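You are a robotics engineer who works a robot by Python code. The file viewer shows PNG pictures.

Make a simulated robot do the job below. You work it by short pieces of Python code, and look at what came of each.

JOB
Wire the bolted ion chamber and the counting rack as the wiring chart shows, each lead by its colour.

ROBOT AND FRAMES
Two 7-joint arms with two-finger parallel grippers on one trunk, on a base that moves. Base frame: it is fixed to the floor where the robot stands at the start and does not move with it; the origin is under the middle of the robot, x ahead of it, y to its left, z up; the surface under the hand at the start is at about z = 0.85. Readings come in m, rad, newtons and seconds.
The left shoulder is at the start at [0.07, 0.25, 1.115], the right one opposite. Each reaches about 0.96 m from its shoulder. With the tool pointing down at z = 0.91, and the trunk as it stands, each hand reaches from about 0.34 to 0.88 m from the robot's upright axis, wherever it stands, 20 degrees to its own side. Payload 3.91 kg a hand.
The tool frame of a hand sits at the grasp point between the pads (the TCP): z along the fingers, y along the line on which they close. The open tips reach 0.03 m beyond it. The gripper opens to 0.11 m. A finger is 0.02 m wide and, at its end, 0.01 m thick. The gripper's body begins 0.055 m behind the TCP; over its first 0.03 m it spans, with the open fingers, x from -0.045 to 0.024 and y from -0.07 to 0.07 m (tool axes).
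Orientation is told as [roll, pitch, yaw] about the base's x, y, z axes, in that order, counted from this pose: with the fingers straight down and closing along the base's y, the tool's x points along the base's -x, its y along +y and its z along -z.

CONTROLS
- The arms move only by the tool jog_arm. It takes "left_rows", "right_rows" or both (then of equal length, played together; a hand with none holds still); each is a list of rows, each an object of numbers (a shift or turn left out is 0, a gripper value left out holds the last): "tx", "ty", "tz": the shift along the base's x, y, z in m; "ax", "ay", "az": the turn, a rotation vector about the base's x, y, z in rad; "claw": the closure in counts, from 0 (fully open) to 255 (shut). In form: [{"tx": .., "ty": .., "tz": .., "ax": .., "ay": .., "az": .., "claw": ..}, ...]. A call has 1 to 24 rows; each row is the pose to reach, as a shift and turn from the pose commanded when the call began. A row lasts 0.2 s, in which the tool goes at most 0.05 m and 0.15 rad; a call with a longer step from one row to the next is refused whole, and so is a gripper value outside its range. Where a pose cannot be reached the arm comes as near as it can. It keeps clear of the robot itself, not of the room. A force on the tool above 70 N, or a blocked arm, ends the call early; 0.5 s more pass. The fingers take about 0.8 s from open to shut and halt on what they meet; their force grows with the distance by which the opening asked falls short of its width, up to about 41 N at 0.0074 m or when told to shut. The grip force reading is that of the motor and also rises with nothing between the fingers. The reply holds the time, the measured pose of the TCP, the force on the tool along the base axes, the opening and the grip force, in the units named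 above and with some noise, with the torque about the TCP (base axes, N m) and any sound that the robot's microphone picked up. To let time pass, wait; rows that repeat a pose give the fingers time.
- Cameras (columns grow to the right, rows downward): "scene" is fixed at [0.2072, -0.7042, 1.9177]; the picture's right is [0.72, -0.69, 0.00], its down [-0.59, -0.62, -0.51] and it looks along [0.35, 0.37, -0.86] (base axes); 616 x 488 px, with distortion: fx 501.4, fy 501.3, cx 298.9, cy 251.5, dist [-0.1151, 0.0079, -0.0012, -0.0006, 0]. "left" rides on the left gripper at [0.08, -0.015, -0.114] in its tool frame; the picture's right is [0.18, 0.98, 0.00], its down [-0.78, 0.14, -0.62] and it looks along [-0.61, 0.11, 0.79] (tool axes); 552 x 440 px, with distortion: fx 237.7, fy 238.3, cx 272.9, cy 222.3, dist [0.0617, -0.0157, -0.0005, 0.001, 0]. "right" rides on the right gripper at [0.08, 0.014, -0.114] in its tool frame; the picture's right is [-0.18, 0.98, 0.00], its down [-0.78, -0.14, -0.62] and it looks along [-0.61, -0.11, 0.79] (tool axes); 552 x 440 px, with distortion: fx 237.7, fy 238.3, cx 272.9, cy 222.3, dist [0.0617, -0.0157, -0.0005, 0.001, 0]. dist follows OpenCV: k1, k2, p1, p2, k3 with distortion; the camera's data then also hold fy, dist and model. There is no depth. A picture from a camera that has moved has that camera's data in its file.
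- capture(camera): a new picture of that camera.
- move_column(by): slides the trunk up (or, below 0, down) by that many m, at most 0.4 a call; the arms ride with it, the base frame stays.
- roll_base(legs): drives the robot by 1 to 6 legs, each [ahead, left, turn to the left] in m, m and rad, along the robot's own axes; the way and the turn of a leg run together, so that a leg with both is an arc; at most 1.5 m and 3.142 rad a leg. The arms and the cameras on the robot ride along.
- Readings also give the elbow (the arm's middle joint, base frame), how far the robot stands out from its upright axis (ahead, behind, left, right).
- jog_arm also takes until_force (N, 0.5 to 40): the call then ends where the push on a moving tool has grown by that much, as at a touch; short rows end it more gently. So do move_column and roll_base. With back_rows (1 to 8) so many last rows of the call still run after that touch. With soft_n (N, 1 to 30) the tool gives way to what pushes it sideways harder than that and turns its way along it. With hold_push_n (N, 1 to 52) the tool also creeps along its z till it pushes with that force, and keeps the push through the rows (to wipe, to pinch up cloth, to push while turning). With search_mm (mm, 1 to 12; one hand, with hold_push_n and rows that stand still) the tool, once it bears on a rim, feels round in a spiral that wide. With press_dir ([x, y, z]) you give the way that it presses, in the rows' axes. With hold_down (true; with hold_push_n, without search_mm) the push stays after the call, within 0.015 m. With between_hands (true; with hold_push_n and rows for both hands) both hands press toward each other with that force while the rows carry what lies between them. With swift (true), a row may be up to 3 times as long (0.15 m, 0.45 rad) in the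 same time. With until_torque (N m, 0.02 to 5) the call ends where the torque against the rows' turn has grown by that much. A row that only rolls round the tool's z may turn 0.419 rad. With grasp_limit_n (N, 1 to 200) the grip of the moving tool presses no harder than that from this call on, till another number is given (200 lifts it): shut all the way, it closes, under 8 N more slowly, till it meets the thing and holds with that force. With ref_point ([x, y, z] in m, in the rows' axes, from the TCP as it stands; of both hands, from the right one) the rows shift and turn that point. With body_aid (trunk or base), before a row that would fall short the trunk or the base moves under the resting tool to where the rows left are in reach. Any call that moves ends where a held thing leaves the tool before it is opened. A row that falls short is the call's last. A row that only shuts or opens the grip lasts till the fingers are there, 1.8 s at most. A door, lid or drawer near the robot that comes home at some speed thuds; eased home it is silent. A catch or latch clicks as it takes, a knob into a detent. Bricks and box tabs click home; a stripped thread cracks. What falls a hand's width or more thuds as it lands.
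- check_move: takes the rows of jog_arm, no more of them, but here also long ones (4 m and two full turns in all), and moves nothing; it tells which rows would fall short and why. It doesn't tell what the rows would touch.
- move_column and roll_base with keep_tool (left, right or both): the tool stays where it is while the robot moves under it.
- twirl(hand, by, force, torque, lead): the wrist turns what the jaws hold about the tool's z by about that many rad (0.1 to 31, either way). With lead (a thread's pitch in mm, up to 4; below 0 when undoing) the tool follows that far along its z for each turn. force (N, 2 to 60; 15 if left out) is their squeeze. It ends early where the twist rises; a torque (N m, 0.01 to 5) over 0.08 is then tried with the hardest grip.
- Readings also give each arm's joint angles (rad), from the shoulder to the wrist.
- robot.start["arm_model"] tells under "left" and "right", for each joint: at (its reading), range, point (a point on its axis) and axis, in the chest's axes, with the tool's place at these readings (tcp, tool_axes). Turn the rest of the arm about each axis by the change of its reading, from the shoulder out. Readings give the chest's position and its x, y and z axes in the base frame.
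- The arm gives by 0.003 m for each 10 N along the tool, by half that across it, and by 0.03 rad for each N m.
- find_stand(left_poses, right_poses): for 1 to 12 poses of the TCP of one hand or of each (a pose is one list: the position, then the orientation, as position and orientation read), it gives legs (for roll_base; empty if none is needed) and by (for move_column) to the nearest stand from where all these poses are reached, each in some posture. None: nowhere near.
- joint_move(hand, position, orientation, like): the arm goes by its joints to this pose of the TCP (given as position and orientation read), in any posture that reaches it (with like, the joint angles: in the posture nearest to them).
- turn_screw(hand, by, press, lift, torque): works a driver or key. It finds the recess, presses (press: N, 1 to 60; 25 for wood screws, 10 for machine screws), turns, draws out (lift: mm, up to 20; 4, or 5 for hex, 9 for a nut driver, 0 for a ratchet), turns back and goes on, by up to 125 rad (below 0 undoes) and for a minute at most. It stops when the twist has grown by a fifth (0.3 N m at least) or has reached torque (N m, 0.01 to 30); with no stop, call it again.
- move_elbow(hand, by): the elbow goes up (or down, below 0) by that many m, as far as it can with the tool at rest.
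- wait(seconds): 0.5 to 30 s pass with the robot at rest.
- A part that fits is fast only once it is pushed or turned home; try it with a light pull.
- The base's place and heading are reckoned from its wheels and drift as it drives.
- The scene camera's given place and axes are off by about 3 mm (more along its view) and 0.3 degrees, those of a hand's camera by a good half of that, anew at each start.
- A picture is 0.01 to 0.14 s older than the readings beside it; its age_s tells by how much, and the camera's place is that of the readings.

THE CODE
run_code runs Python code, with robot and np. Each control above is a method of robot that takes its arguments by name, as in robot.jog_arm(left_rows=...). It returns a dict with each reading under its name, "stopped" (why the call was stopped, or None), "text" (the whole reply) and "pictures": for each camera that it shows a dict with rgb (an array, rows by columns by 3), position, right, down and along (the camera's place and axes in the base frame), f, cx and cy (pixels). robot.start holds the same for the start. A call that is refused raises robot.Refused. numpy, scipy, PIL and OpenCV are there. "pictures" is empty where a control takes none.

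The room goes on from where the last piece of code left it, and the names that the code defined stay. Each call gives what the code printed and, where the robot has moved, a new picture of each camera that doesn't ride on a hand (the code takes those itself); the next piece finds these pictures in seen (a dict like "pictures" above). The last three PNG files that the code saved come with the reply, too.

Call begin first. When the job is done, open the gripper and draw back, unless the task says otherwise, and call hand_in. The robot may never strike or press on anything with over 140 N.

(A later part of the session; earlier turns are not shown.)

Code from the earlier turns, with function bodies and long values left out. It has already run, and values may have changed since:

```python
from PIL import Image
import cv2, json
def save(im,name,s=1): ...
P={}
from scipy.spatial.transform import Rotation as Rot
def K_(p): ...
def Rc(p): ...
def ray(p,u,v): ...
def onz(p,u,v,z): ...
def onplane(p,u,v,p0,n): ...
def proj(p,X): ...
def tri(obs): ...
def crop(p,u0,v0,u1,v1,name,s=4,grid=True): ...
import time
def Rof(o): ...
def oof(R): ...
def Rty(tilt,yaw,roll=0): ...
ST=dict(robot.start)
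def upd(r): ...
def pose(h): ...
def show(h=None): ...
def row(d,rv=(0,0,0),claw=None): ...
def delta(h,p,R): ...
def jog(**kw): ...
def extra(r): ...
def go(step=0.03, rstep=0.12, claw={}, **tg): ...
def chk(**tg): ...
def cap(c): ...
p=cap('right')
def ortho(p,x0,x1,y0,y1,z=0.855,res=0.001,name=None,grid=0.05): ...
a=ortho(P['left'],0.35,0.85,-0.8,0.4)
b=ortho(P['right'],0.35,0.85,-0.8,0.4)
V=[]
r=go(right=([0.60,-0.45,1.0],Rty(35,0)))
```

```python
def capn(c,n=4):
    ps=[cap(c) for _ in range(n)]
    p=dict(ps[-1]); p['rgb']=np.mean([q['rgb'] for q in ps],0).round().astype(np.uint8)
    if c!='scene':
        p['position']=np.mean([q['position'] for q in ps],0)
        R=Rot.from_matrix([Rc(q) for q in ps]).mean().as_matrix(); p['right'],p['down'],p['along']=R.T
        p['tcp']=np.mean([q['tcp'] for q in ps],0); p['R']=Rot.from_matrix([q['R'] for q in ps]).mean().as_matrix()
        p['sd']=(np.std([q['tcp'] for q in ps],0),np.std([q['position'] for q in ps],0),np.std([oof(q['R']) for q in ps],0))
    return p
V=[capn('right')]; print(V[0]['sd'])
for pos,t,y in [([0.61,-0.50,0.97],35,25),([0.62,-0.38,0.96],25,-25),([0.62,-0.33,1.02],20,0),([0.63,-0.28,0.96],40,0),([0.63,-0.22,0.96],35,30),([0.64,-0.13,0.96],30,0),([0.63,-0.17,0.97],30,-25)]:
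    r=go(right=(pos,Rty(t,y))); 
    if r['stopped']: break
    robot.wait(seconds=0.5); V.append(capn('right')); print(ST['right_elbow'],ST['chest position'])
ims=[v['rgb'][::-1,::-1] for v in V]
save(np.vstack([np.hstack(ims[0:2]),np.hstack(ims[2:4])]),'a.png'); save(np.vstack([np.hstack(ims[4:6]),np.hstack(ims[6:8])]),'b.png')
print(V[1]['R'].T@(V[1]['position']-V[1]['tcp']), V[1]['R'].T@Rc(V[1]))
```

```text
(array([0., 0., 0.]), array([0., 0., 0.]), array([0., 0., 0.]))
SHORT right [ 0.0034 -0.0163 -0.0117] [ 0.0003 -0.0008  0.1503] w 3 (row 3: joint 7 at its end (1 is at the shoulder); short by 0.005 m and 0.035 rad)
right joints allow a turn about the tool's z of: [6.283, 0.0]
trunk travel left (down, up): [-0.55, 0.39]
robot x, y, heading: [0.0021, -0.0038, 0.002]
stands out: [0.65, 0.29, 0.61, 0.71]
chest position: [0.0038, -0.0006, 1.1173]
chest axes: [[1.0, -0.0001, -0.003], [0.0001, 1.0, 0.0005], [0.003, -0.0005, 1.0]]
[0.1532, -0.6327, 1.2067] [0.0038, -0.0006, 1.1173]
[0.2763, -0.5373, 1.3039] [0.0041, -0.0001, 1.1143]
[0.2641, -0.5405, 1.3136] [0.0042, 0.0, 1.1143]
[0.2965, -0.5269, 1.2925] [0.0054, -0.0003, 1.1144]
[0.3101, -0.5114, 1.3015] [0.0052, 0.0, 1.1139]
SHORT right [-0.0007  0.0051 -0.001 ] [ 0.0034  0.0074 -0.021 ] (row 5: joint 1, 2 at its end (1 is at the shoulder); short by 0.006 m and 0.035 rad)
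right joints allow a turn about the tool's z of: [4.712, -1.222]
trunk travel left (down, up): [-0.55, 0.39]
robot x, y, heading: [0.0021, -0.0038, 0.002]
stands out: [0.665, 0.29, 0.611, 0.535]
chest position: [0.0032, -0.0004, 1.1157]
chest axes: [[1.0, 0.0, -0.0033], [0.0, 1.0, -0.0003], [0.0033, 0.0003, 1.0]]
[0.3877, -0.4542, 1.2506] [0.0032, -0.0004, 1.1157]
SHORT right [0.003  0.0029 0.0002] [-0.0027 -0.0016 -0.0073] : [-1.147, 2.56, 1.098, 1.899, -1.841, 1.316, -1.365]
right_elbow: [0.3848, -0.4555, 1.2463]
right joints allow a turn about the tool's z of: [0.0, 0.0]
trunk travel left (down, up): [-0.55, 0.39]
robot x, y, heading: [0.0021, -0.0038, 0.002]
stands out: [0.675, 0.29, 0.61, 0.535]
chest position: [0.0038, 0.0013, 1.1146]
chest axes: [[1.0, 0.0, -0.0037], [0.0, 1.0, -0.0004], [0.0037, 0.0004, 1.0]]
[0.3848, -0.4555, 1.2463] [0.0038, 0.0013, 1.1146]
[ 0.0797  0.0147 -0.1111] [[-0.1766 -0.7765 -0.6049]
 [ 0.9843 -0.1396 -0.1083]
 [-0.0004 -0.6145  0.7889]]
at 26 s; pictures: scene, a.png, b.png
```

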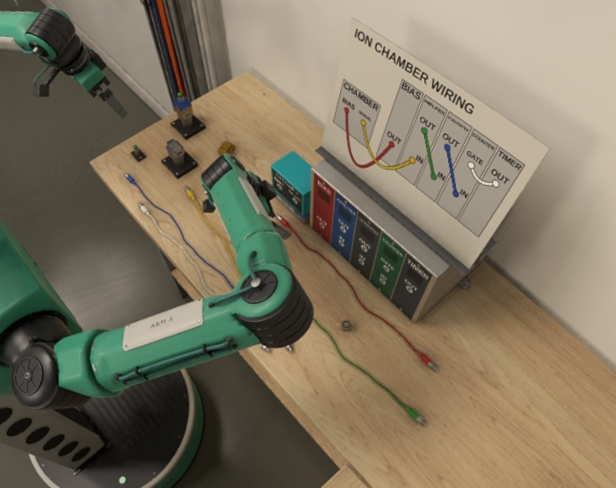

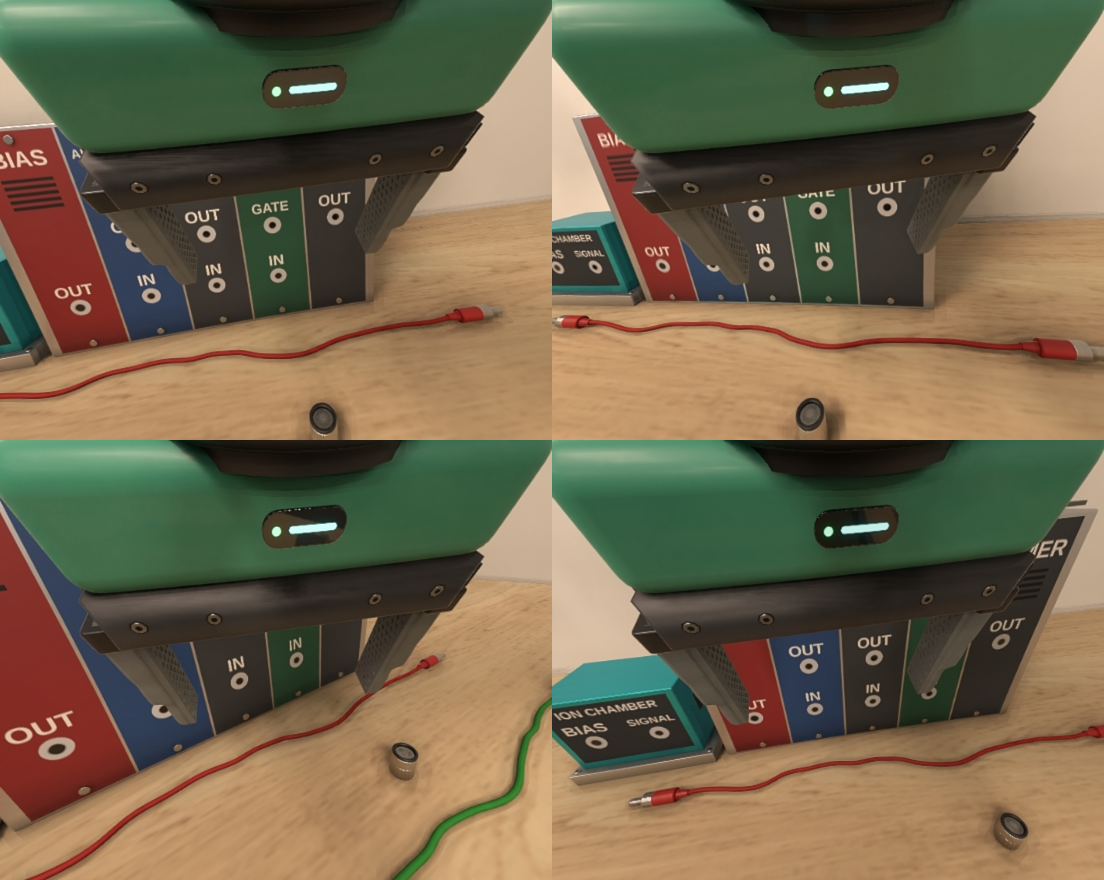

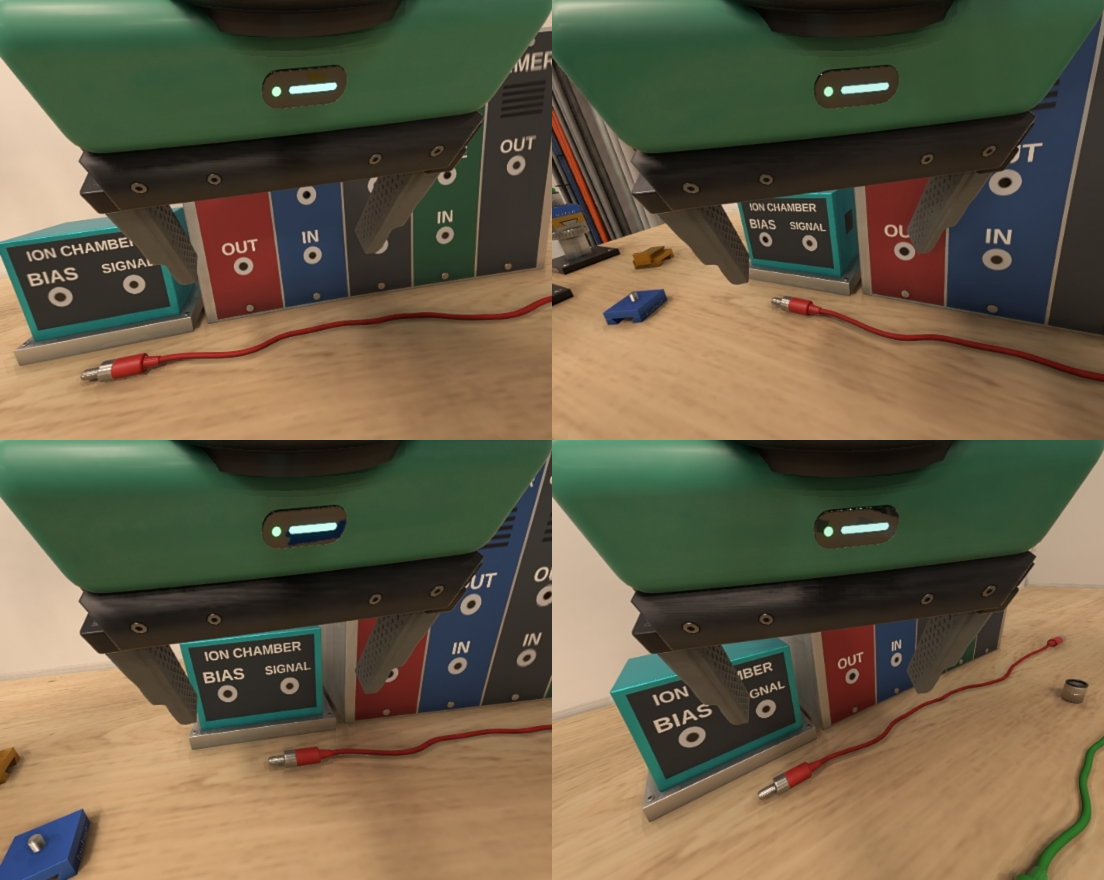

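```python
r=go(right=([0.56,-0.28,1.08],Rty(25,-10))); show('right')
for v in V:
    print(v['R'].T@(v['position']-v['tcp']), np.degrees(Rot.from_matrix((v['R'].T@Rc(v))@(V[0]['R'].T@Rc(V[0])).T).as_rotvec()))
raw={0:dict(BO=(80,307),AI=(151,296),VO=(206,234),VI=(217,285),CG=(272,225),CI=(278,275),TO=(335,217)),
1:dict(CS=(595,267),BO=(662,266),VO=(756,213),VI=(766,264),CI=(824,264),TO=(886,207)),
2:dict(BO=(57,748),VI=(239,680),CI=(296,660)),
3:dict(CB=(596,743),CS=(659,732),AO=(809,666),AI=(814,709),VO=(874,657),VI=(872,701),TO=(1000,641)),
4:dict(CB=(61,297),CS=(134,285),BO=(243,266),AO=(306,194),AI=(312,255),CI=(445,235),TO=(516,165)),
5:dict(CB=(766,239),CS=(810,243),AO=(1006,182),AI=(996,259)),
6:dict(CB=(227,693),CS=(289,686),AO=(470,604),AI=(458,665),VI=(527,658)),
7:dict(CB=(692,737),CS=(765,708),BO=(852,676),AI=(896,660))}
def ringfit(p,u,v,rad=None,X=None):
    # centre of the bright ring, via outer-edge ellipse on an upsampled patch
    s=8;h=22
    M=np.array([[1/s,0,u-h],[0,1/s,v-h]],np.float32)
    g=cv2.warpAffine(p['rgb'].min(2).astype(np.float32),M,(2*h*s+1,2*h*s+1),flags=cv2.INTER_CUBIC|cv2.WARP_INVERSE_MAP)
    c=h*s; hi=np.percentile(g[c-8*s:c+8*s,c-8*s:c+8*s],90); lo=np.percentile(g,25)
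    m=(g>(hi+lo)/2).astype(np.uint8)
    cs,_=cv2.findContours(m,cv2.RETR_EXTERNAL,cv2.CHAIN_APPROX_NONE)
    for cc in cs:
        if cv2.pointPolygonTest(cc,(float(c),float(c)),False)>0:
            (x,y),(a,b),an=cv2.fitEllipse(cc); fill=cv2.contourArea(cc)/(np.pi*a*b/4)
            return u-h+x/s,v-h+y/s,a/s,b/s,fill
    return None
OBS={}
for i,d in raw.items():
    for n,(x,y) in d.items():
        u=551-(x%552);v=439-(y%440)
        f=ringfit(V[i],u,v)
        if f is None or abs(f[4]-1)>0.02 or np.hypot(f[0]-u,f[1]-v)>2: print('bad',i,n,f); continue
        OBS.setdefault(n,[]).append((i,f[0],f[1],f[3]))
SK={}
for n,o in OBS.items():
    X,e=tri([(V[i],u,v) for i,u,v,_ in o]); SK[n]=X; print(n,X,e)
```

```text
SHORT right [-0.004  -0.0012  0.0018] [-0.0027 -0.0049 -0.0004] .211, 1.026, 2.054, -1.552, 1.302, -1.913]
right_elbow: [0.2598, -0.5609, 1.2809]
right joints allow a turn about the tool's z of: [4.887, -1.047]
trunk travel left (down, up): [-0.55, 0.39]
robot x, y, heading: [0.0021, -0.0038, 0.002]
stands out: [0.595, 0.29, 0.61, 0.643]
chest position: [0.0037, 0.001, 1.1149]
chest axes: [[1.0, 0.0001, -0.0036], [-0.0001, 1.0, -0.0001], [0.0036, 0.0001, 1.0]]
right p [ 0.564  -0.2788  1.0782] o [  0.1 -24.7 -10. ] F [0.4, -0.4, -0.7] T [0.02, 0.0, 0.02] w 0.11 gf 0.0 
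    q [-0.805, 2.211, 1.026, 2.054, -1.552, 1.302, -1.913] elb [0.2598, -0.5609, 1.2809]
[ 0.0791  0.0133 -0.1134] [0. 0. 0.]
[ 0.0797  0.0147 -0.1111] [ 0.0283 -0.0191 -0.074 ]
[ 0.0794  0.0142 -0.1133] [-0.187  -0.0373 -0.0269]
[ 0.0795  0.0151 -0.1126] [ 0.1426 -0.1209  0.1891]
[ 0.0814  0.0153 -0.1121] [ 0.0771 -0.0989  0.0934]
[ 0.0795  0.0149 -0.1121] [ 0.1551 -0.0897  0.0785]
[ 0.0806  0.0139 -0.1126] [-0.0623  0.0018 -0.2057]
[ 0.0798  0.0147 -0.1114] [ 0.0949 -0.2579 -0.0279]
BO [ 0.7131 -0.251   0.9028] [[0.5, -0.1], [0.8, 0.6], [-4.6, 0.4], [0.8, -0.1], [0.5, -0.1]]
AI [ 0.7108 -0.3193  0.9033] [[0.1, 0.5], [-0.1, -0.4], [0.5, 0.6], [-0.6, -1.4], [-0.6, -0.4], [0.6, 0.4]]
VO [ 0.7084 -0.3871  0.9628] [[0.0, -0.0], [-0.3, 0.8], [0.2, -0.8]]
VI [ 0.7085 -0.387   0.903 ] [[0.3, 0.3], [-0.1, 0.8], [-1.1, 0.2], [0.4, -0.4], [0.5, -0.9]]
CG [ 0.6239 -0.4482  0.9912] [[-0.0, -0.0]]
CI [ 0.7055 -0.4552  0.9028] [[0.3, -0.1], [-0.2, 0.4], [-0.7, -0.3], [0.6, 0.1]]
TO [ 0.7023 -0.5232  0.9633] [[0.2, -0.1], [-0.7, 0.7], [0.4, -1.0], [0.1, 0.5]]
CS [ 0.7185 -0.1518  0.9023] [[-0.1, 1.1], [-0.6, -0.3], [0.7, 0.1], [-0.1, -1.1], [-0.5, -0.4], [0.6, 0.3]]
CB [ 0.7212 -0.0912  0.9024] [[-0.6, 0.1], [0.9, 0.3], [0.1, -0.8], [-0.6, 0.0], [0.8, 0.6]]
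AO [ 0.7118 -0.3193  0.9632] [[-0.3, -0.1], [0.6, 1.3], [-0.3, -1.0], [0.2, -0.6]]
at 28 s; pictures: scene
```

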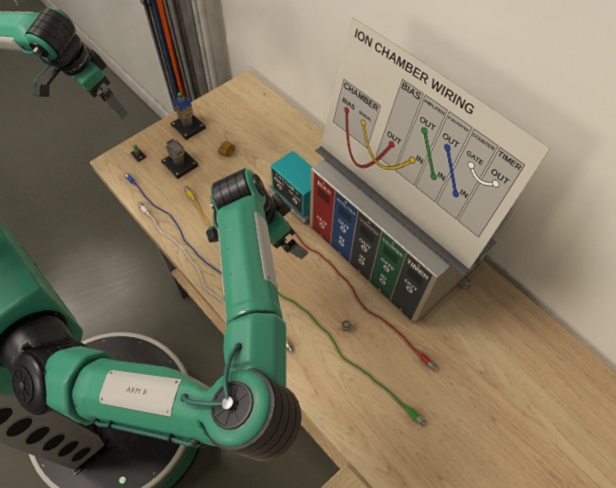

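```python
from scipy.optimize import least_squares
SK['CG']=SK['CI']+[0,0,0.06]
names=list(SK)
HE_R=np.mean([v['R'].T@(v['position']-v['tcp']) for v in V],0); HE_Rr=Rot.from_matrix([v['R'].T@Rc(v) for v in V]).mean().as_matrix()
def corr(p,e,usetcp=False):
    q=dict(p)
    if usetcp: R=p['R']@HE_Rr; o=p['tcp']+p['R']@HE_R
    else: R=Rc(p); o=np.array(p['position'])
    q['position']=o+R@e[:3]; R2=R@Rot.from_rotvec(e[3:6]).as_matrix(); q['right'],q['down'],q['along']=R2.T
    return q
for usetcp in (False,True):
    def res(x):
        e=x[:6]; X=x[6:].reshape(-1,3); Vc=[corr(v,e,usetcp) for v in V]; out=[]
        for k,n in enumerate(names):
            for i,u,v,_ in OBS[n]: out+=list((proj(Vc[i],X[k])[0]-[u,v])/0.4)
        out+=list(e[:3]/0.002)+list(e[3:]/0.004)
        out+=list((X[names.index('CG')]-X[names.index('CI')]-[0,0,0.06])/0.0003)
        return np.array(out)
    s=least_squares(res,np.r_[np.zeros(6),np.ravel([SK[n] for n in names])],x_scale=0.001)
    print(usetcp,s.x[:6],'rms px',0.4*np.sqrt(np.mean(s.fun[:-9]**2)))
    for k,n in enumerate(names): print(n,s.x[6+3*k:9+3*k])
    if not usetcp: sol=s
L=[]
for i in range(8):
    upd(robot.wait(seconds=0.5)); a=pose('right'); q=cap('right'); L.append(np.r_[a[0],q['tcp'],q['position'],oof(q['R']),q['along']])
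print(np.array(L)); print(np.std(L,0))
```

```text
False [ 0.0016 -0.0011  0.0011 -0.0029  0.0027  0.0037] rms px 0.5434657146495937
BO [ 0.7142 -0.2483  0.9033]
AI [ 0.7123 -0.3168  0.9026]
VO [ 0.7088 -0.3848  0.9628]
VI [ 0.7096 -0.3845  0.9026]
CG [ 0.7066 -0.4529  0.9625]
CI [ 0.7065 -0.4528  0.9024]
TO [ 0.7034 -0.5208  0.9622]
CS [ 0.7185 -0.1498  0.9029]
CB [ 0.7213 -0.0897  0.9029]
AO [ 0.7128 -0.3171  0.9623]
True [ 0.0026  0.003  -0.0008 -0.0024 -0.0005  0.0052] rms px 0.5015397933288595
BO [ 0.7134 -0.2491  0.9079]
AI [ 0.7111 -0.3168  0.9072]
VO [ 0.7088 -0.3845  0.9669]
VI [ 0.7084 -0.3844  0.9072]
CG [ 0.7054 -0.4524  0.9668]
CI [ 0.7055 -0.4525  0.907 ]
TO [ 0.703  -0.5208  0.9667]
CS [ 0.7188 -0.1499  0.9075]
CB [ 0.7218 -0.0895  0.9075]
AO [ 0.7119 -0.3174  0.9669]
[[ 0.5636 -0.279   1.0782  0.5636 -0.279   1.0782  0.4488 -0.2431  1.1471  0.     -0.431  -0.175   0.8474 -0.2605 -0.4627]
 [ 0.5636 -0.2789  1.0782  0.5636 -0.2789  1.0782  0.4488 -0.2431  1.1471  0.     -0.431  -0.175   0.8474 -0.2605 -0.4627]
 [ 0.5636 -0.2789  1.0782  0.5636 -0.2789  1.0782  0.4488 -0.2431  1.1471  0.     -0.431  -0.175   0.8474 -0.2605 -0.4627]
 [ 0.5636 -0.2789  1.0782  0.5636 -0.2789  1.0782  0.4488 -0.2431  1.1471  0.     -0.431  -0.175   0.8474 -0.2605 -0.4627]
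 [ 0.5636 -0.2789  1.0782  0.5636 -0.2789  1.0782  0.4488 -0.2431  1.1471  0.     -0.431  -0.175   0.8474 -0.2605 -0.4627]
 [ 0.5636 -0.2789  1.0782  0.5636 -0.2789  1.0782  0.4488 -0.2431  1.1471  0.     -0.431  -0.175   0.8474 -0.2605 -0.4627]
 [ 0.5636 -0.2789  1.0782  0.5636 -0.2789  1.0782  0.4488 -0.2431  1.1471  0.     -0.431  -0.175   0.8474 -0.2605 -0.4627]
 [ 0.5636 -0.2789  1.0782  0.5636 -0.2789  1.0782  0.4488 -0.2431  1.1471  0.     -0.431  -0.175   0.8474 -0.2605 -0.4627]]
[0. 0. 0. 0. 0. 0. 0. 0. 0. 0. 0. 0. 0. 0. 0.]
at 32 s; pictures: scene
```

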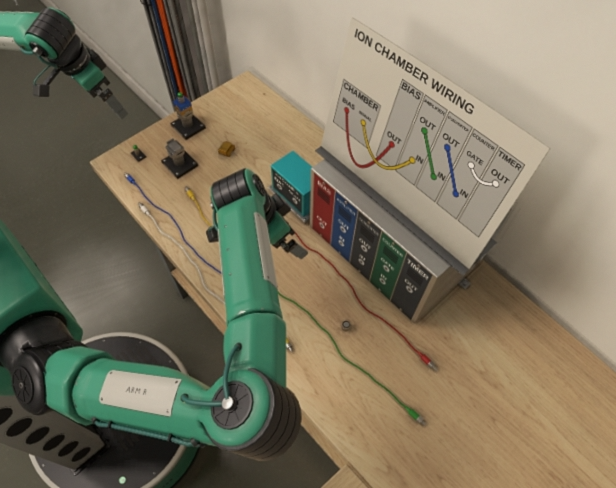

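```python
E={'right':sol.x[:6].copy(),'left':np.zeros(6)}
SK={n:sol.x[6+3*k:9+3*k].copy() for k,n in enumerate(names)}
Vc=[corr(v,E['right']) for v in V]
ims=[ortho(Vc[i],0.65,0.70,-0.20,-0.11,z=0.858,res=0.00015,grid=0.01) for i in (3,4,6,7)]
save(np.vstack([np.hstack(ims[:2]),np.hstack(ims[2:])]),'a.png')
crop(V[4],380,50,480,100,'b.png',12)
AM=robot.start['arm_model']
def fk(h,q,chest=None):
    m=AM[h]; R=np.eye(3); t=np.zeros(3); pts=[]
    for i in range(7):
        a=np.array(m['axis'][i]);a=a/np.linalg.norm(a);c=np.array(m['point'][i]); pts.append(R@c+t)
        Ri=Rot.from_rotvec(a*(q[i]-m['at'][i])).as_matrix()
        t=R@(c-Ri@c)+t; R=R@Ri
    cp=np.array(ST['chest position'] if chest is None else chest); CA=np.array(ST['chest axes']).T
    return cp+CA@(R@np.array(m['tcp'])+t), CA@R@np.array(m['tool_axes']).T, [cp+CA@x for x in pts]
for h in ('left','right'):
    a,b,c=fk(h,ST[h+'_joint angles']); print(a,pose(h)[0],np.degrees(oof(b)),c[3],ST[h+'_elbow'])
def ik(h,p,R,q0,chest=None,w=0.02,elbz=None):
    rg=np.array(AM[h]['range']); q0=np.clip(q0,rg[:,0]+0.011,rg[:,1]-0.011)
    def f(q):
        a,b,c=fk(h,q,chest)
        r=[(a-p)*10,Rot.from_matrix(b@R.T).as_rotvec()*3,w*(q-q0)]
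        if elbz is not None: r.append([(c[3][2]-elbz)*1.0])
        return np.concatenate(r)
    s=least_squares(f,q0,bounds=(rg[:,0]+0.01,rg[:,1]-0.01))
    a,b,c=fk(h,s.x,chest); return s.x,np.linalg.norm(a-p),np.linalg.norm(Rot.from_matrix(b@R.T).as_rotvec()),c[3]
```

```text
[0.4738 0.2064 1.1801] [0.4776 0.2033 1.179 ] [ -0.2833 -15.1433  -0.0368] [0.3016 0.5426 1.2642] [0.3012, 0.5402, 1.2666]
[ 0.5593 -0.2761  1.0798] [ 0.5636 -0.2789  1.0782] [ -0.084  -24.8656  -9.9288] [ 0.2595 -0.5578  1.2826] [0.262, -0.5601, 1.2825]
at 32 s; pictures: a.png, b.png
```

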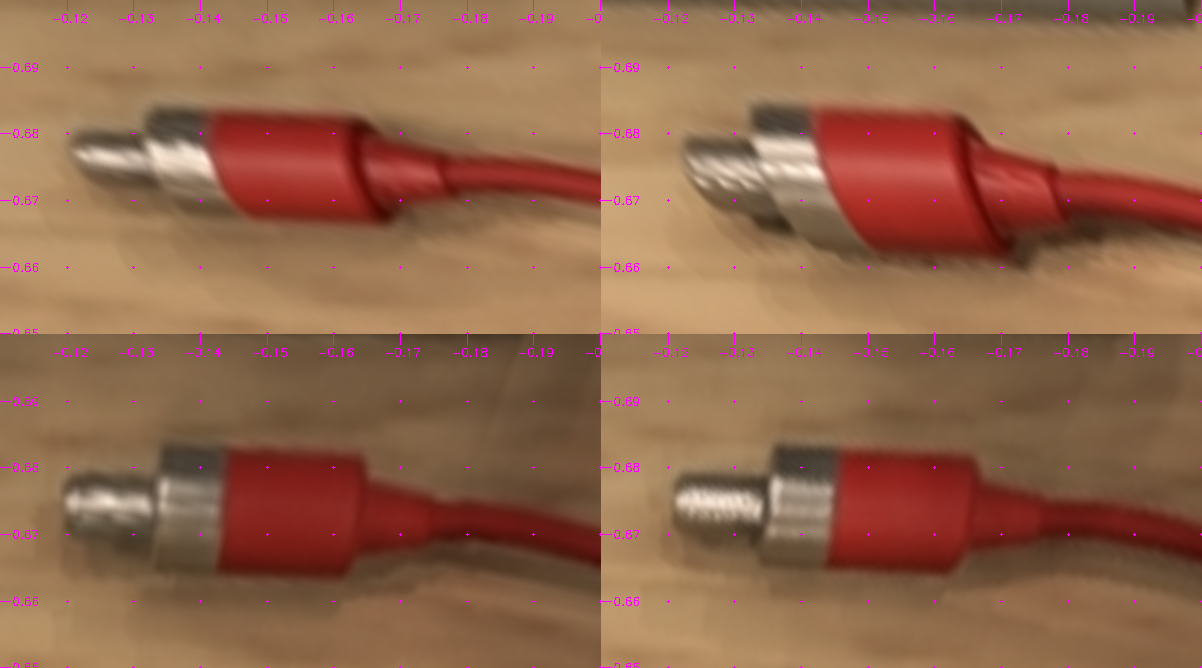

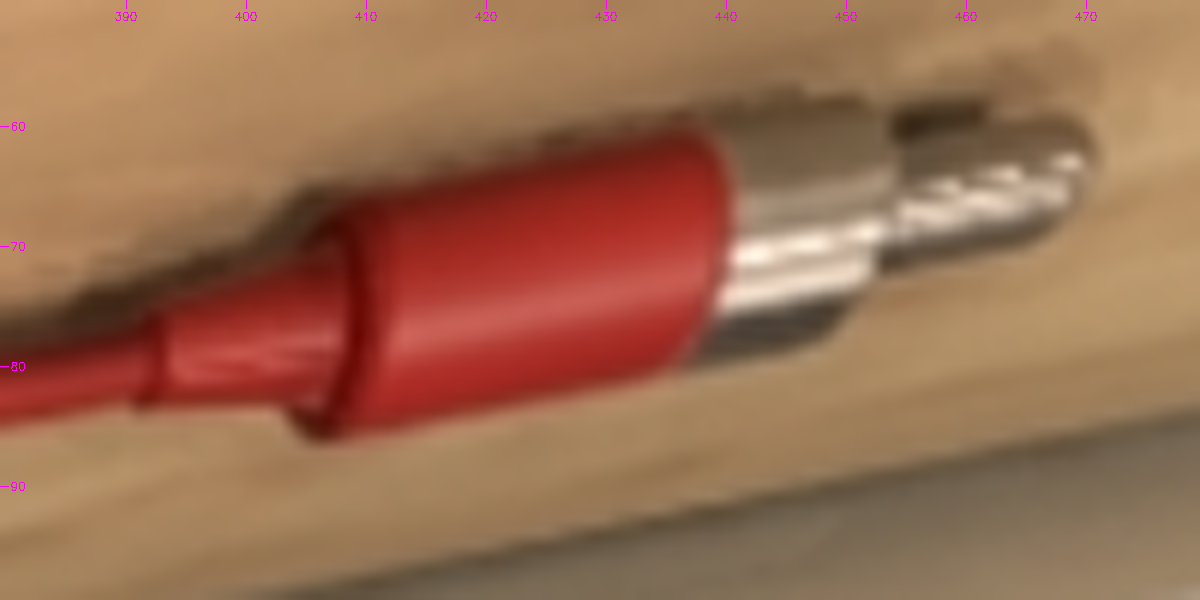

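```python
poses={'redR':([0.65,-0.636,0.883],-72),'grR':([0.54,-0.696,0.883],-90),'yeR':([0.458,-0.38,0.883],-95),'blR':([0.462,-0.236,0.883],-90),'whR':([0.42,-0.35,0.883],-90),
'grL':([0.533,-0.23,0.883],90),'yeL':([0.558,0.076,0.883],80),'blL':([0.468,0.234,0.883],90),'whL':([0.437,0.12,0.883],90),'redL':([0.62,-0.16,0.883],80),
'CB':([0.69,-0.09,0.928],-2),'BO':([0.685,-0.249,0.928],-2),'VI':([0.68,-0.385,0.928],-2),'VO':([0.68,-0.385,0.988],-2),'CG':([0.68,-0.453,0.988],-2),'TO':([0.675,-0.52,0.988],-2)}
for dz in (0.0,0.15):
  ch=np.array(ST['chest position'])+[0,0,dz]
  for h,q0 in (('right',[1.4,0.7,1.0,1.6,1.0,1.3,-0.5]),('left',[1.4,0.7,-1.0,1.6,-1.0,1.3,-1.5])):
    print(dz,h)
    for n,(p_,y) in poses.items():
        best=None
        for q7 in (-2,0,2):
            q0[6]=q7; s=ik(h,np.array(p_),Rty(28,y),np.array(q0),ch)
            if best is None or s[1]+s[2]<best[1]+best[2]-1e-4: best=s
        print('  ',n,best[0].round(2),'err %.3f %.3f'%best[1:3],best[3].round(2))
```

```text
0.0 right
   redR [ 1.19 -0.08  1.17  1.32  1.97  1.32 -2.99] err 0.000 0.000 [ 0.44 -0.24  0.97]
   grR [ 1.29 -0.05  1.39  1.48  1.78  1.23 -2.95] err 0.000 0.000 [ 0.46 -0.25  1.01]
   yeR [ 0.52 -0.39  0.41  2.15  1.96  1.99 -2.53] err 0.000 0.000 [ 0.27 -0.1   0.8 ]
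   blR [ 0.25 -0.39 -0.04  2.15  2.03  2.   -2.2 ] err 0.037 0.148 [ 0.18 -0.09  0.76]
   whR [ 0.36 -0.39  0.29  2.29  2.01  2.   -2.56] err 0.012 0.042 [ 0.22 -0.1   0.77]
   grL [ 2.16 -0.39  2.56  1.92  1.39  1.23  0.37] err 0.006 0.012 [ 0.39 -0.1   1.31]
   yeL [ 1.47 -0.39  2.56  0.04  1.04  1.57  1.99] err 0.175 0.369 [ 0.44 -0.11  1.06]
   blL [ 1.67 -0.04 -1.84  1.64 -1.57  0.81 -2.99] err 0.005 0.030 [ 0.47 -0.21  1.15]
   whL [ 1.4  -0.39  2.56  0.04  1.16  1.7   1.79] err 0.250 0.500 [ 0.44 -0.11  1.03]
   redL [ 2.06 -0.39  2.56  1.6   1.44  1.26  0.75] err 0.037 0.073 [ 0.41 -0.1   1.28]
   CB [ 0.72 -0.29 -0.14  1.64  2.85  1.9  -2.99] err 0.002 0.013 [ 0.34 -0.13  0.84]
   BO [ 0.78 -0.39  0.38  1.75  2.64  1.85  2.73] err 0.000 0.000 [ 0.35 -0.1   0.86]
   VI [ 2.04 -0.39  2.27  1.7   1.71  0.86  1.81] err 0.000 0.000 [ 0.41 -0.11  1.27]
   VO [ 2.15 -0.39  2.26  1.7   1.56  0.89  1.9 ] err 0.000 0.000 [ 0.39 -0.11  1.31]
   CG [ 1.78 -0.39  1.75  1.62  1.84  1.29  1.88] err 0.000 0.000 [ 0.44 -0.11  1.19]
   TO [ 1.8  -0.23  1.78  1.53  1.81  1.29  1.82] err 0.000 0.000 [ 0.45 -0.17  1.2 ]
0.0 left
   redR [ 1.39 -0.39 -1.58  0.94 -1.85  0.71 -2.99] err 0.243 0.332 [0.43 0.08 1.05]
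   grR [ 1.34 -0.39 -1.57  1.05 -1.74  0.7   2.99] err 0.274 0.366 [0.42 0.08 1.03]
   yeR [ 1.41 -0.39 -1.57  1.13 -1.66  1.08  2.99] err 0.003 0.006 [0.43 0.08 1.06]
   blR [ 0.93 -0.14 -1.08  1.61 -2.2   1.58  2.99] err 0.000 0.000 [0.39 0.18 0.89]
   whR [ 1.59 -0.33 -1.76  1.36 -1.59  0.91 -2.99] err 0.000 0.003 [0.44 0.1  1.12]
   grL [ 1.44 -0.39 -1.57  0.98 -1.8   1.96 -0.22] err 0.033 0.064 [0.43 0.08 1.07]
   yeL [ 1.52  0.29 -1.67  1.68 -1.81  1.92 -0.37] err 0.000 0.000 [0.46 0.35 1.09]
   blL [ 1.44  0.73 -1.61  2.1  -1.81  2.   -0.21] err 0.000 0.000 [0.38 0.5  1.07]
   whL [ 1.5   0.43 -1.68  2.05 -1.66  1.97  0.07] err 0.000 0.000 [0.44 0.4  1.09]
   redL [ 1.46 -0.39 -1.58  0.74 -1.96  1.91 -0.65] err 0.002 0.004 [0.43 0.08 1.07]
   CB [ 1.59  0.07 -1.65  1.33 -2.    1.35 -1.84] err 0.000 0.000 [0.47 0.26 1.12]
   BO [ 1.62 -0.38 -1.74  0.8  -1.86  1.28 -1.92] err 0.000 0.000 [0.43 0.09 1.13]
   VI [ 1.52 -0.39 -1.57  0.89  1.04 -1.24  1.29] err 0.088 0.173 [0.43 0.08 1.1 ]
   VO [ 1.64 -0.39 -1.57  0.89 -1.98  1.27 -1.86] err 0.088 0.175 [0.43 0.08 1.14]
   CG [ 1.63 -0.39 -1.57  0.93 -2.    1.19 -1.83] err 0.136 0.264 [0.43 0.08 1.13]
   TO [ 1.62 -0.39 -1.57  0.97  1.12 -1.12  1.35] err 0.185 0.347 [0.43 0.08 1.13]
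0.15 right
   redR [ 1.11 -0.08  1.41  1.16  1.94  1.02 -2.92] err 0.000 0.000 [ 0.43 -0.24  1.09]
   grR [ 1.07 -0.03  1.48  1.34  1.93  1.06 -2.83] err 0.000 0.000 [ 0.42 -0.26  1.08]
   yeR [ 0.25 -0.39  0.44  2.    2.21  1.74 -2.22] err 0.000 0.000 [ 0.18 -0.1   0.91]
   blR [ 0.1  -0.39  0.01  1.98  2.19  1.91 -1.95] err 0.000 0.000 [ 0.13 -0.1   0.9 ]
   whR [ 0.09 -0.39  0.31  2.13  2.26  1.77 -2.24] err 0.000 0.000 [ 0.12 -0.1   0.9 ]
   grL [ 1.81 -0.39  2.54  1.79  1.65  1.15  0.23] err 0.000 0.000 [ 0.44 -0.11  1.34]
   yeL [ 1.21 -0.39  2.56  0.04  0.97  1.28  1.89] err 0.150 0.308 [ 0.41 -0.11  1.12]
   blL [ 1.1  -0.39  2.56  0.04  1.24  1.3   1.57] err 0.205 0.424 [ 0.4  -0.11  1.08]
   whL [ 1.1  -0.39  2.56  0.04  1.09  1.39  1.64] err 0.210 0.444 [ 0.4  -0.11  1.08]
   redL [ 1.76 -0.39  2.56  1.49  1.63  1.11  0.63] err 0.023 0.047 [ 0.44 -0.1   1.32]
   CB [ 0.5  -0.28 -0.12  1.55  2.85  1.59 -2.99] err 0.000 0.000 [ 0.27 -0.14  0.94]
   BO [ 1.87 -0.39  2.56  1.57  1.88  0.59  1.73] err 0.033 0.067 [ 0.43 -0.1   1.36]
   VI [ 1.7  -0.39  2.21  1.61  2.05  0.84  1.66] err 0.000 0.000 [ 0.44 -0.11  1.3 ]
   VO [ 1.84 -0.39  2.25  1.66  1.92  0.84  1.7 ] err 0.000 0.000 [ 0.44 -0.11  1.35]
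   CG [ 1.71 -0.31  2.06  1.59  1.97  1.    1.7 ] err 0.000 0.000 [ 0.45 -0.14  1.31]
   TO [ 1.71 -0.16  2.05  1.5   1.93  1.03  1.65] err 0.000 0.000 [ 0.47 -0.2   1.31]
0.15 left
   redR [ 1.14 -0.39 -1.6   0.88 -2.08  0.63 -2.99] err 0.260 0.321 [0.4  0.08 1.11]
   grR [ 1.06 -0.39 -1.57  0.99 -2.02  0.65  2.97] err 0.286 0.353 [0.39 0.08 1.09]
   yeR [ 1.07 -0.39 -1.57  1.   -1.93  1.    2.85] err 0.009 0.016 [0.39 0.08 1.09]
   blR [ 0.95 -0.04 -1.43  1.47 -2.14  1.17  2.99] err 0.000 0.000 [0.4  0.22 1.03]
   whR [ 0.75 -0.36 -1.25  1.21 -2.42  1.28  2.9 ] err 0.000 0.000 [0.32 0.09 1.  ]
   grL [ 1.15 -0.39 -1.57  0.89 -2.12  1.84 -0.29] err 0.041 0.084 [0.4  0.08 1.11]
   yeL [ 1.25  0.25 -1.71  1.54 -2.08  1.8  -0.41] err 0.000 0.000 [0.44 0.33 1.14]
   blL [ 1.06  0.69 -1.55  1.96 -2.19  1.91 -0.29] err 0.000 0.000 [0.35 0.49 1.11]
   whL [ 1.11  0.42 -1.64  1.91 -2.08  1.97 -0.05] err 0.000 0.000 [0.4  0.4  1.09]
   redL [ 1.19 -0.39 -1.57  0.66 -2.2   1.74 -0.67] err 0.016 0.033 [0.41 0.08 1.13]
   CB [ 1.37  0.03 -1.74  1.23 -2.2   1.2  -1.8 ] err 0.000 0.000 [0.46 0.25 1.18]
   BO [ 1.25 -0.39 -1.56  0.71  0.82 -1.22  1.19] err 0.006 0.011 [0.41 0.08 1.15]
   VI [ 1.24 -0.39 -1.57  0.83  0.78 -1.13  1.3 ] err 0.096 0.180 [0.41 0.08 1.15]
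   VO [ 1.35 -0.39 -1.57  0.87  0.88 -1.18  1.3 ] err 0.091 0.176 [0.42 0.08 1.18]
   CG [ 1.34 -0.39 -1.57  0.9   0.86 -1.11  1.33] err 0.141 0.262 [0.42 0.08 1.18]
   TO [ 1.33 -0.39 -1.57  0.94  0.84 -1.06  1.36] err 0.190 0.341 [0.42 0.08 1.18]
at 32 s; pictures: none, as the robot has not moved
```

```python
def rotm(a,t):
    K=np.array([[0,-a[2],a[1]],[a[2],0,-a[0]],[-a[1],a[0],0]]); return np.eye(3)+np.sin(t)*K+(1-np.cos(t))*K@K
AX={h:[np.array(a)/np.linalg.norm(a) for a in AM[h]['axis']] for h in AM}
def fkj(h,q,cp,CA):
    m=AM[h]; R=CA.copy(); t=cp.copy(); pts=[];axs=[]
    for i in range(7):
        a=AX[h][i];c=np.array(m['point'][i]); pts.append(R@c+t); axs.append(R@a)
        Ri=rotm(a,q[i]-m['at'][i]); t=R@(c-Ri@c)+t; R=R@Ri
    p=R@np.array(m['tcp'])+t; pts=np.array(pts);axs=np.array(axs)
    J=np.vstack([np.cross(axs,p-pts).T,axs.T])
    return p,R@np.array(m['tool_axes']).T,pts,J
def ik2(h,p,R,q0,cp=None,CA=None,it=40):
    cp=np.array(ST['chest position']) if cp is None else cp; CA=np.array(ST['chest axes']).T if CA is None else CA
    q=np.array(q0,float)
    for k in range(it):
        a,b,pts,J=fkj(h,q,cp,CA); e=np.r_[p-a,cv2.Rodrigues(R@b.T)[0].ravel()]
        if np.linalg.norm(e)<2e-3: return (q+np.pi)%(2*np.pi)-np.pi,pts
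        dq=J.T@np.linalg.solve(J@J.T+1e-3*np.eye(6),e); q+=dq*min(1,0.6/np.abs(dq).max())
    return None
def margin(h,q):
    rg=np.array(AM[h]['range']); return np.minimum(q-rg[:,0],rg[:,1]-q).min()
rng=np.random.default_rng(0)
def sols(h,p,R,n=80,cp=None,CA=None):
    rg=np.array(AM[h]['range']); out=[]
    for i in range(n):
        s=ik2(h,np.array(p,float),R,rng.uniform(rg[:,0],rg[:,1]),cp,CA)
        if s and margin(h,s[0])>0.02: out.append((s[0],s[1][3],margin(h,s[0])))
    return sorted(out,key=lambda s:-s[2])
t0=time.time()
cp=np.array(ST['chest position'])+[0,0,0.1]
for n in ['redR','yeR','blR','BO','VI','TO']:
    p_,y=poses[n]; ss=sols('right',p_,Rty(28,y),100,cp); print(n,len(ss)); seenq=[]
    for q,e,m in ss:
        if any(np.abs(q-x).max()<0.7 for x in seenq): continue
        seenq.append(q); print('   ',q.round(2),e.round(2),round(m,2))
print(time.time()-t0)
```

```text
redR 48
    [ 1.38  1.07 -1.73  1.24  1.07 -1.21  1.61] [ 0.27 -0.59  1.17] 0.8
    [ 1.34  1.08 -1.66  1.24 -2.1   1.23 -1.55] [ 0.27 -0.59  1.17] 0.77
    [ 0.86  1.   -0.87  1.23  0.72 -1.44  1.42] [ 0.25 -0.58  1.08] 0.57
    [ 0.87  1.   -0.89  1.24 -2.41  1.43 -1.72] [ 0.25 -0.58  1.08] 0.45
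    [ 0.68  0.28  0.45  1.24 -0.39 -1.57  0.64] [ 0.32 -0.37  0.93] 0.43
    [ 1.65  0.01  2.18  1.24 -1.98 -0.55  0.2 ] [ 0.47 -0.27  1.23] 0.39
    [ 0.81  0.1   0.76  1.24  2.44  1.45 -2.71] [ 0.37 -0.3   0.95] 0.3
    [ 1.74  0.08  2.35  1.24  0.87  0.45 -2.8 ] [ 0.46 -0.29  1.27] 0.2
yeR 18
    [ 1.51  1.04 -1.97  2.06 -2.01  1.64 -0.37] [ 0.29 -0.58  1.19] 0.36
    [ 1.33  1.07 -1.75  2.06  1.07 -1.73  2.72] [ 0.27 -0.59  1.16] 0.28
    [ 0.29 -0.31  0.35  2.06  2.21  1.91 -2.26] [ 0.2  -0.13  0.85] 0.09
    [-1.1   2.45  0.42  2.06 -1.77  1.15 -0.21] [ 0.36 -0.5   1.34] 0.05
    [-1.11  2.44  0.43  2.06  1.37 -1.16  2.93] [ 0.36 -0.5   1.34] 0.04
    [ 0.26 -0.25  0.3   2.06 -0.88 -1.97  0.93] [ 0.19 -0.16  0.84] 0.04
blR 12
    [ 1.62  0.63 -2.11  2.05 -1.84  1.59 -0.11] [ 0.4  -0.47  1.22] 0.42
    [ 1.18  0.73 -1.57  2.05  1.07 -1.94  2.89] [ 0.36 -0.5   1.1 ] 0.06
BO 40
    [ 1.5   0.79 -1.78  1.7   1.03 -1.07  1.13] [ 0.36 -0.52  1.19] 0.79
    [ 1.51  0.79 -1.8   1.7  -2.1   1.06 -2.01] [ 0.36 -0.52  1.19] 0.76
    [ 0.84  0.65 -0.83  1.7   0.69 -1.49  0.76] [ 0.32 -0.48  1.01] 0.52
    [ 0.96  0.72 -1.02  1.7  -2.37  1.4  -2.29] [ 0.33 -0.5   1.05] 0.5
    [ 0.55 -0.11  0.1   1.7  -0.13 -1.74 -0.09] [ 0.29 -0.21  0.89] 0.26
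    [ 0.58 -0.29  0.28  1.7   2.82  1.7   2.86] [ 0.3  -0.14  0.9 ] 0.04
VI 45
    [ 1.08  1.01 -1.21  1.66  1.   -1.15  0.71] [ 0.28 -0.58  1.11] 0.86
    [ 1.6   1.01 -1.92  1.66 -1.97  0.89 -2.27] [ 0.3  -0.58  1.21] 0.65
    [ 1.65  1.   -1.98  1.66  1.19 -0.86  0.89] [ 0.3  -0.57  1.22] 0.58
    [ 0.8   0.9  -0.78  1.66 -2.27  1.32 -2.56] [ 0.27 -0.55  1.04] 0.44
    [ 0.56  0.58 -0.25  1.66  0.57 -1.58  0.29] [ 0.26 -0.46  0.94] 0.43
    [ 0.62 -0.08  0.44  1.66 -0.15 -1.74 -0.42] [ 0.32 -0.22  0.9 ] 0.27
    [ 0.74 -0.27  0.68  1.66  2.76  1.68  2.49] [ 0.34 -0.15  0.94] 0.1
    [ 1.92 -0.3   2.41  1.66 -1.27 -0.71 -1.52] [ 0.44 -0.14  1.33] 0.1
    [-1.04  2.47  0.36  1.66 -1.72  0.4  -2.04] [ 0.35 -0.49  1.36] 0.09
    [ 1.88 -0.34  2.33  1.66  1.91  0.77  1.65] [ 0.44 -0.13  1.32] 0.06
    [-1.12  2.35  0.55  1.66  1.35 -0.54  1.04] [ 0.34 -0.52  1.33] 0.03
TO 60
    [ 1.6   1.2  -1.76  1.53  1.39 -0.95  0.44] [ 0.23 -0.61  1.22] 0.8
    [ 0.76  1.03 -0.55  1.52  1.03 -1.35  0.27] [ 0.23 -0.58  1.07] 0.65
    [ 1.94  1.14 -2.24  1.53 -1.62  0.8  -2.68] [ 0.24 -0.6   1.27] 0.32
    [ 1.95 -0.08  2.25  1.53 -1.46 -0.87 -1.5 ] [ 0.45 -0.23  1.35] 0.32
    [ 1.42  1.21 -1.53  1.53 -1.81  1.02 -2.72] [ 0.23 -0.61  1.19] 0.28
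    [-0.86  2.3   0.21  1.53  2.01 -0.43  0.33] [ 0.29 -0.54  1.38] 0.26
    [-0.9   2.23  0.33  1.52 -1.27  0.5  -2.74] [ 0.28 -0.56  1.36] 0.26
    [ 1.08 -0.15  1.06  1.52 -0.6  -1.68 -1.01] [ 0.43 -0.2   1.04] 0.25
    [ 1.   -0.1   0.95  1.53  2.66  1.74  2.22] [ 0.41 -0.22  1.01] 0.21
    [ 0.67  0.35  0.33  1.53  0.25 -1.81 -0.31] [ 0.32 -0.39  0.93] 0.2
    [ 1.72 -0.2   1.92  1.53  1.91  1.14  1.72] [ 0.46 -0.18  1.27] 0.2
    [ 0.9   1.11 -0.79  1.53 -2.01  1.25 -2.81] [ 0.23 -0.6   1.11] 0.19
    [ 0.64  0.44  0.24  1.53 -2.77  1.78  2.93] [ 0.3  -0.42  0.94] 0.07
    [-0.84  2.52 -0.05  1.53  2.72 -0.26 -0.17] [ 0.33 -0.48  1.42] 0.04
2.8352575302124023
at 32 s; pictures: none, as the robot has not moved
```

```python
poses['blL2']=([0.47,-0.03,0.883],90); poses['whL2']=([0.44,-0.12,0.883],90)
for dz in (0.1,0.2):
  cp=np.array(ST['chest position'])+[0,0,dz]
  for n,(p_,y) in poses.items():
    ss=[s for s in sols('right',p_,Rty(28,y),120,cp) if s[0][5]<0 and s[0][2]<0 and s[0][0]>0]
    print(dz,n,*( [ss[0][0].round(2),ss[0][1].round(2),round(ss[0][2],2)] if ss else []))
```

```text
0.1 redR [ 1.4   1.07 -1.76  1.23  1.09 -1.2   1.61] [ 0.28 -0.59  1.18] 0.8
0.1 grR [ 1.34  1.29 -1.7   1.41  1.06 -1.3   1.85] [ 0.19 -0.63  1.18] 0.7
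0.1 yeR [ 1.39  1.06 -1.83  2.06  1.09 -1.7   2.74] [ 0.28 -0.59  1.17] 0.26
0.1 blR [ 1.35  0.72 -1.77  2.04  1.16 -1.82  2.95] [ 0.38 -0.5   1.14] 0.05
0.1 whR [ 1.29  1.06 -1.76  2.2   1.03 -1.77  2.78] [ 0.27 -0.59  1.15] 0.22
0.1 grL [ 0.79  0.95 -0.99  1.85  1.5  -1.26 -0.86] [ 0.25 -0.56  1.05] 0.66
0.1 yeL [ 1.27  0.34 -1.61  1.65  1.31 -0.96 -0.08] [ 0.44 -0.36  1.1 ] 0.74
0.1 blL [ 1.2  -0.01 -1.59  1.54  1.21 -1.06 -0.02] [ 0.44 -0.22  1.07] 0.39
0.1 whL [ 1.05  0.28 -1.46  1.88  1.09 -1.19 -0.03] [ 0.41 -0.34  1.02] 0.64
0.1 redL [ 1.18  0.77 -1.44  1.63  1.57 -1.04 -0.64] [ 0.35 -0.51  1.1 ] 0.89
0.1 CB [ 1.55  0.45 -1.85  1.6   1.04 -1.14  1.37] [ 0.44 -0.4   1.2 ] 0.72
0.1 BO [ 1.16  0.79 -1.31  1.7   0.89 -1.28  0.97] [ 0.34 -0.52  1.1 ] 0.73
0.1 VI [ 1.29  1.03 -1.5   1.66  1.07 -1.05  0.78] [ 0.28 -0.58  1.16] 0.86
0.1 VO [ 1.5   1.05 -1.62  1.69  1.18 -1.09  0.78] [ 0.28 -0.59  1.2 ] 0.82
0.1 CG [ 1.34  1.13 -1.42  1.61  1.21 -1.1   0.58] [ 0.25 -0.6   1.18] 0.9
0.1 TO [ 1.42  1.2  -1.52  1.52  1.33 -1.02  0.42] [ 0.23 -0.61  1.19] 0.99
0.1 blL2 [ 0.64  0.49 -0.91  2.    1.07 -1.49 -0.45] [ 0.29 -0.42  0.93] 0.51
0.1 whL2 [ 0.47  0.69 -0.73  2.14  1.15 -1.5  -0.56] [ 0.23 -0.49  0.94] 0.38
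0.2 redR [ 1.04  0.97 -1.42  1.07  0.91 -1.13  1.58] [ 0.28 -0.57  1.2 ] 0.88
0.2 grR [ 1.05  1.19 -1.56  1.25  1.   -1.16  1.89] [ 0.22 -0.61  1.23] 0.85
0.2 yeR [ 1.04  0.99 -1.65  1.91  0.89 -1.64  2.71] [ 0.27 -0.57  1.2 ] 0.29
0.2 blR [ 1.01  0.68 -1.61  1.89  0.88 -1.82  2.85] [ 0.34 -0.49  1.14] 0.15
0.2 whR [ 0.92  0.99 -1.56  2.04  0.79 -1.72  2.72] [ 0.26 -0.57  1.17] 0.28
0.2 grL [ 1.1   0.94 -1.63  1.7   1.65 -0.85 -0.96] [ 0.29 -0.56  1.2 ] 0.81
0.2 yeL [ 1.01  0.3  -1.49  1.51  1.14 -0.96 -0.22] [ 0.4  -0.35  1.11] 0.71
0.2 blL [ 0.94 -0.03 -1.51  1.39  1.02 -1.04 -0.19] [ 0.39 -0.22  1.08] 0.37
0.2 whL [ 0.99  0.27 -1.62  1.73  1.02 -0.98 -0.07] [ 0.4  -0.33  1.1 ] 0.67
0.2 redL [ 1.02  0.7  -1.43  1.48  1.51 -0.93 -0.74] [ 0.34 -0.49  1.15] 1.03
0.2 CB [ 1.22  0.43 -1.62  1.48  0.78 -1.17  1.28] [ 0.42 -0.4   1.19] 0.83
0.2 BO [ 1.2   0.75 -1.6   1.59  0.84 -1.02  1.1 ] [ 0.35 -0.51  1.2 ] 0.93
0.2 VI [ 1.08  0.96 -1.43  1.54  0.94 -0.92  0.79] [ 0.29 -0.56  1.2 ] 0.97
0.2 VO [ 1.11  1.   -1.33  1.62  0.99 -1.04  0.75] [ 0.28 -0.57  1.22] 0.9
0.2 CG [ 1.    1.06 -1.18  1.54  1.05 -1.02  0.56] [ 0.25 -0.59  1.21] 0.97
0.2 TO [ 1.08  1.14 -1.3   1.45  1.2  -0.91  0.42] [ 0.23 -0.6   1.23] 1.06
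0.2 blL2 [ 0.54  0.5  -1.    1.85  0.99 -1.3  -0.57] [ 0.26 -0.43  1.01] 0.66
0.2 whL2 [ 0.23  0.55 -0.61  1.98  0.95 -1.47 -0.81] [ 0.16 -0.45  0.98] 0.53
at 32 s; pictures: none, as the robot has not moved
```

```python
r=upd(robot.move_column(by=0.15)); print(r['stopped']); show()
r=go(right=([0.50,-0.33,1.22],Rty(25,-10))); show('right')
tgtp=np.array([0.50,-0.33,1.2]); tR=Rty(35,-10)
ss=[s for s in sols('right',tgtp,tR,150) if s[0][5]<0 and s[0][2]<0 and s[0][0]>0]
for s in ss[:5]: print(s[0].round(2),s[1].round(2),round(s[2],2))
q0=np.array(ST['right_joint angles']); q1=ss[0][0]
for t in np.linspace(0,1,11):
    a,b,c=fk('right',q0+(q1-q0)*t); print(round(t,1),a,c[3],c[5])
```

```text
None
left p [0.478  0.2043 1.3294] o [ -0.2 -15.   -0.2] F [-0.3, 0.4, 0.2] T [0.02, -0.06, -0.04] w 0.1096 gf 0.1 
    q [2.147, 0.859, -1.524, 2.046, -1.257, 1.723, -1.927] elb [0.3019, 0.5386, 1.4138]
right p [ 0.5626 -0.2784  1.2281] o [  0.  -24.7 -10. ] F [1.0, -0.2, 0.1] T [0.02, 0.01, 0.0] w 0.11 gf 0.1 
    q [-0.803, 2.211, 1.026, 2.053, -1.548, 1.306, -1.915] elb [0.2578, -0.5595, 1.4278]
right p [ 0.5018 -0.3281  1.2212] o [  0.1 -25.3 -10.1] F [-0.3, 0.0, -0.3] T [-0.02, -0.01, 0.0] w 0.11 gf 0.0 
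    q [-0.688, 1.988, 0.967, 2.232, -1.59, 1.372, -1.953] elb [0.189, -0.6087, 1.3922]
[ 1.25  1.2  -0.89  2.33  1.16 -1.71  1.15] [ 0.23 -0.61  1.23] 0.18
[ 1.23  1.19 -0.87  2.33  1.16 -1.72  1.15] [ 0.23 -0.61  1.22] 0.18
[ 1.35  1.23 -1.01  2.33  1.18 -1.66  1.17] [ 0.22 -0.62  1.24] 0.18
[ 1.7   1.27 -1.4   2.33  1.22 -1.54  1.22] [ 0.21 -0.62  1.29] 0.18
[ 2.05  1.27 -1.79  2.33  1.26 -1.44  1.25] [ 0.2  -0.62  1.32] 0.18
0.0 [ 0.4967 -0.3254  1.2231] [ 0.1913 -0.6061  1.3941] [ 0.4158 -0.3114  1.3944]
0.1 [ 0.4797 -0.2891  1.2343] [ 0.1518 -0.6198  1.3863] [ 0.4022 -0.3469  1.3978]
0.2 [ 0.4739 -0.2584  1.2749] [ 0.1195 -0.6309  1.368 ] [ 0.3884 -0.3775  1.3958]
0.3 [ 0.4805 -0.2514  1.3344] [ 0.0968 -0.6393  1.3419] [ 0.3767 -0.4011  1.3885]
0.4 [ 0.4966 -0.2755  1.3906] [ 0.0855 -0.6448  1.3112] [ 0.3691 -0.4158  1.3777]
0.5 [ 0.5192 -0.3214  1.4204] [ 0.0864 -0.6472  1.2797] [ 0.3667 -0.4206  1.3657]
0.6 [ 0.5442 -0.3672  1.4112] [ 0.099  -0.6466  1.2512] [ 0.3692 -0.4152  1.355 ]
0.7 [ 0.5641 -0.3909  1.3669] [ 0.1219 -0.643   1.229 ] [ 0.3753 -0.4001  1.3479]
0.8 [ 0.568  -0.3842  1.304 ] [ 0.1527 -0.6363  1.2161] [ 0.3829 -0.3765  1.3457]
0.9 [ 0.5467 -0.3568  1.2427] [ 0.1883 -0.6269  1.2146] [ 0.3894 -0.3459  1.3487]
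1.0 [ 0.5  -0.33  1.2 ] [ 0.2251 -0.6147  1.2256] [ 0.3927 -0.3109  1.3557]
at 35 s; pictures: scene
```

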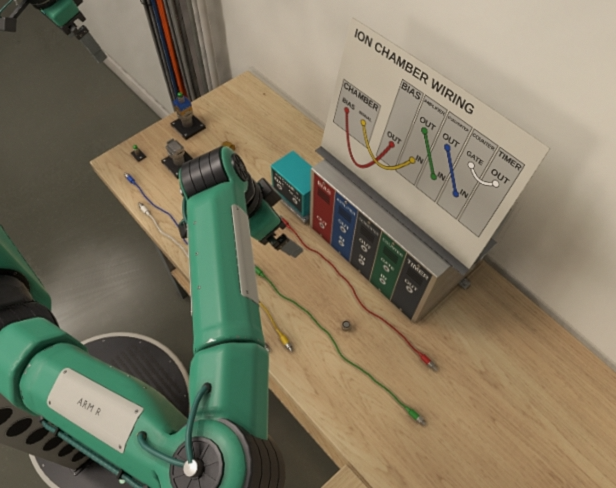

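```python
tgtp=np.array([0.54,-0.33,1.26]); tR=Rty(45,-10)
s=ik2('right',tgtp,tR,[2.0,1.2,-1.7,2.2,1.26,-1.3,1.2]); print(s[0].round(2),s[1][3])
q1=s[0]
for t in np.linspace(0,1,6):
    a,b,c=fk('right',q0+(q1-q0)*t); print(round(t,1),a,c[3],c[5])
try:
    r=upd(robot.joint_move(hand='right',position=tgtp.tolist(),orientation=oof(tR).tolist(),like=q1.tolist())); print(r['stopped']); show('right')
except robot.Refused as e: print(e)
```

```text
[ 2.06  1.21 -1.7   2.26  1.17 -1.44  1.23] [ 0.2112 -0.6152  1.3359]
0.0 [ 0.4967 -0.3254  1.2231] [ 0.1913 -0.6061  1.3941] [ 0.4158 -0.3114  1.3944]
0.2 [ 0.4724 -0.2829  1.2724] [ 0.1035 -0.6313  1.3728] [ 0.3855 -0.3926  1.401 ]
0.4 [ 0.4946 -0.2926  1.381 ] [ 0.0719 -0.6452  1.31  ] [ 0.3689 -0.4351  1.3803]
0.6 [ 0.5482 -0.3494  1.4158] [ 0.1044 -0.6464  1.26  ] [ 0.3814 -0.4221  1.3611]
0.8 [ 0.5897 -0.3445  1.3447] [ 0.1685 -0.6356  1.266 ] [ 0.4025 -0.367   1.3681]
1.0 [ 0.54 -0.33  1.26] [ 0.2112 -0.6152  1.3359] [ 0.4077 -0.3065  1.3943]
None
right p [ 0.5402 -0.3304  1.2591] o [  0.1 -44.9 -10.1] F [0.4, 0.2, 0.0] T [-0.01, -0.04, 0.02] w 0.11 gf 0.1 
    q [1.976, 1.216, -1.606, 2.269, 1.161, -1.473, 1.225] elb [0.219, -0.6177, 1.3265]
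at 42 s; pictures: scene
```

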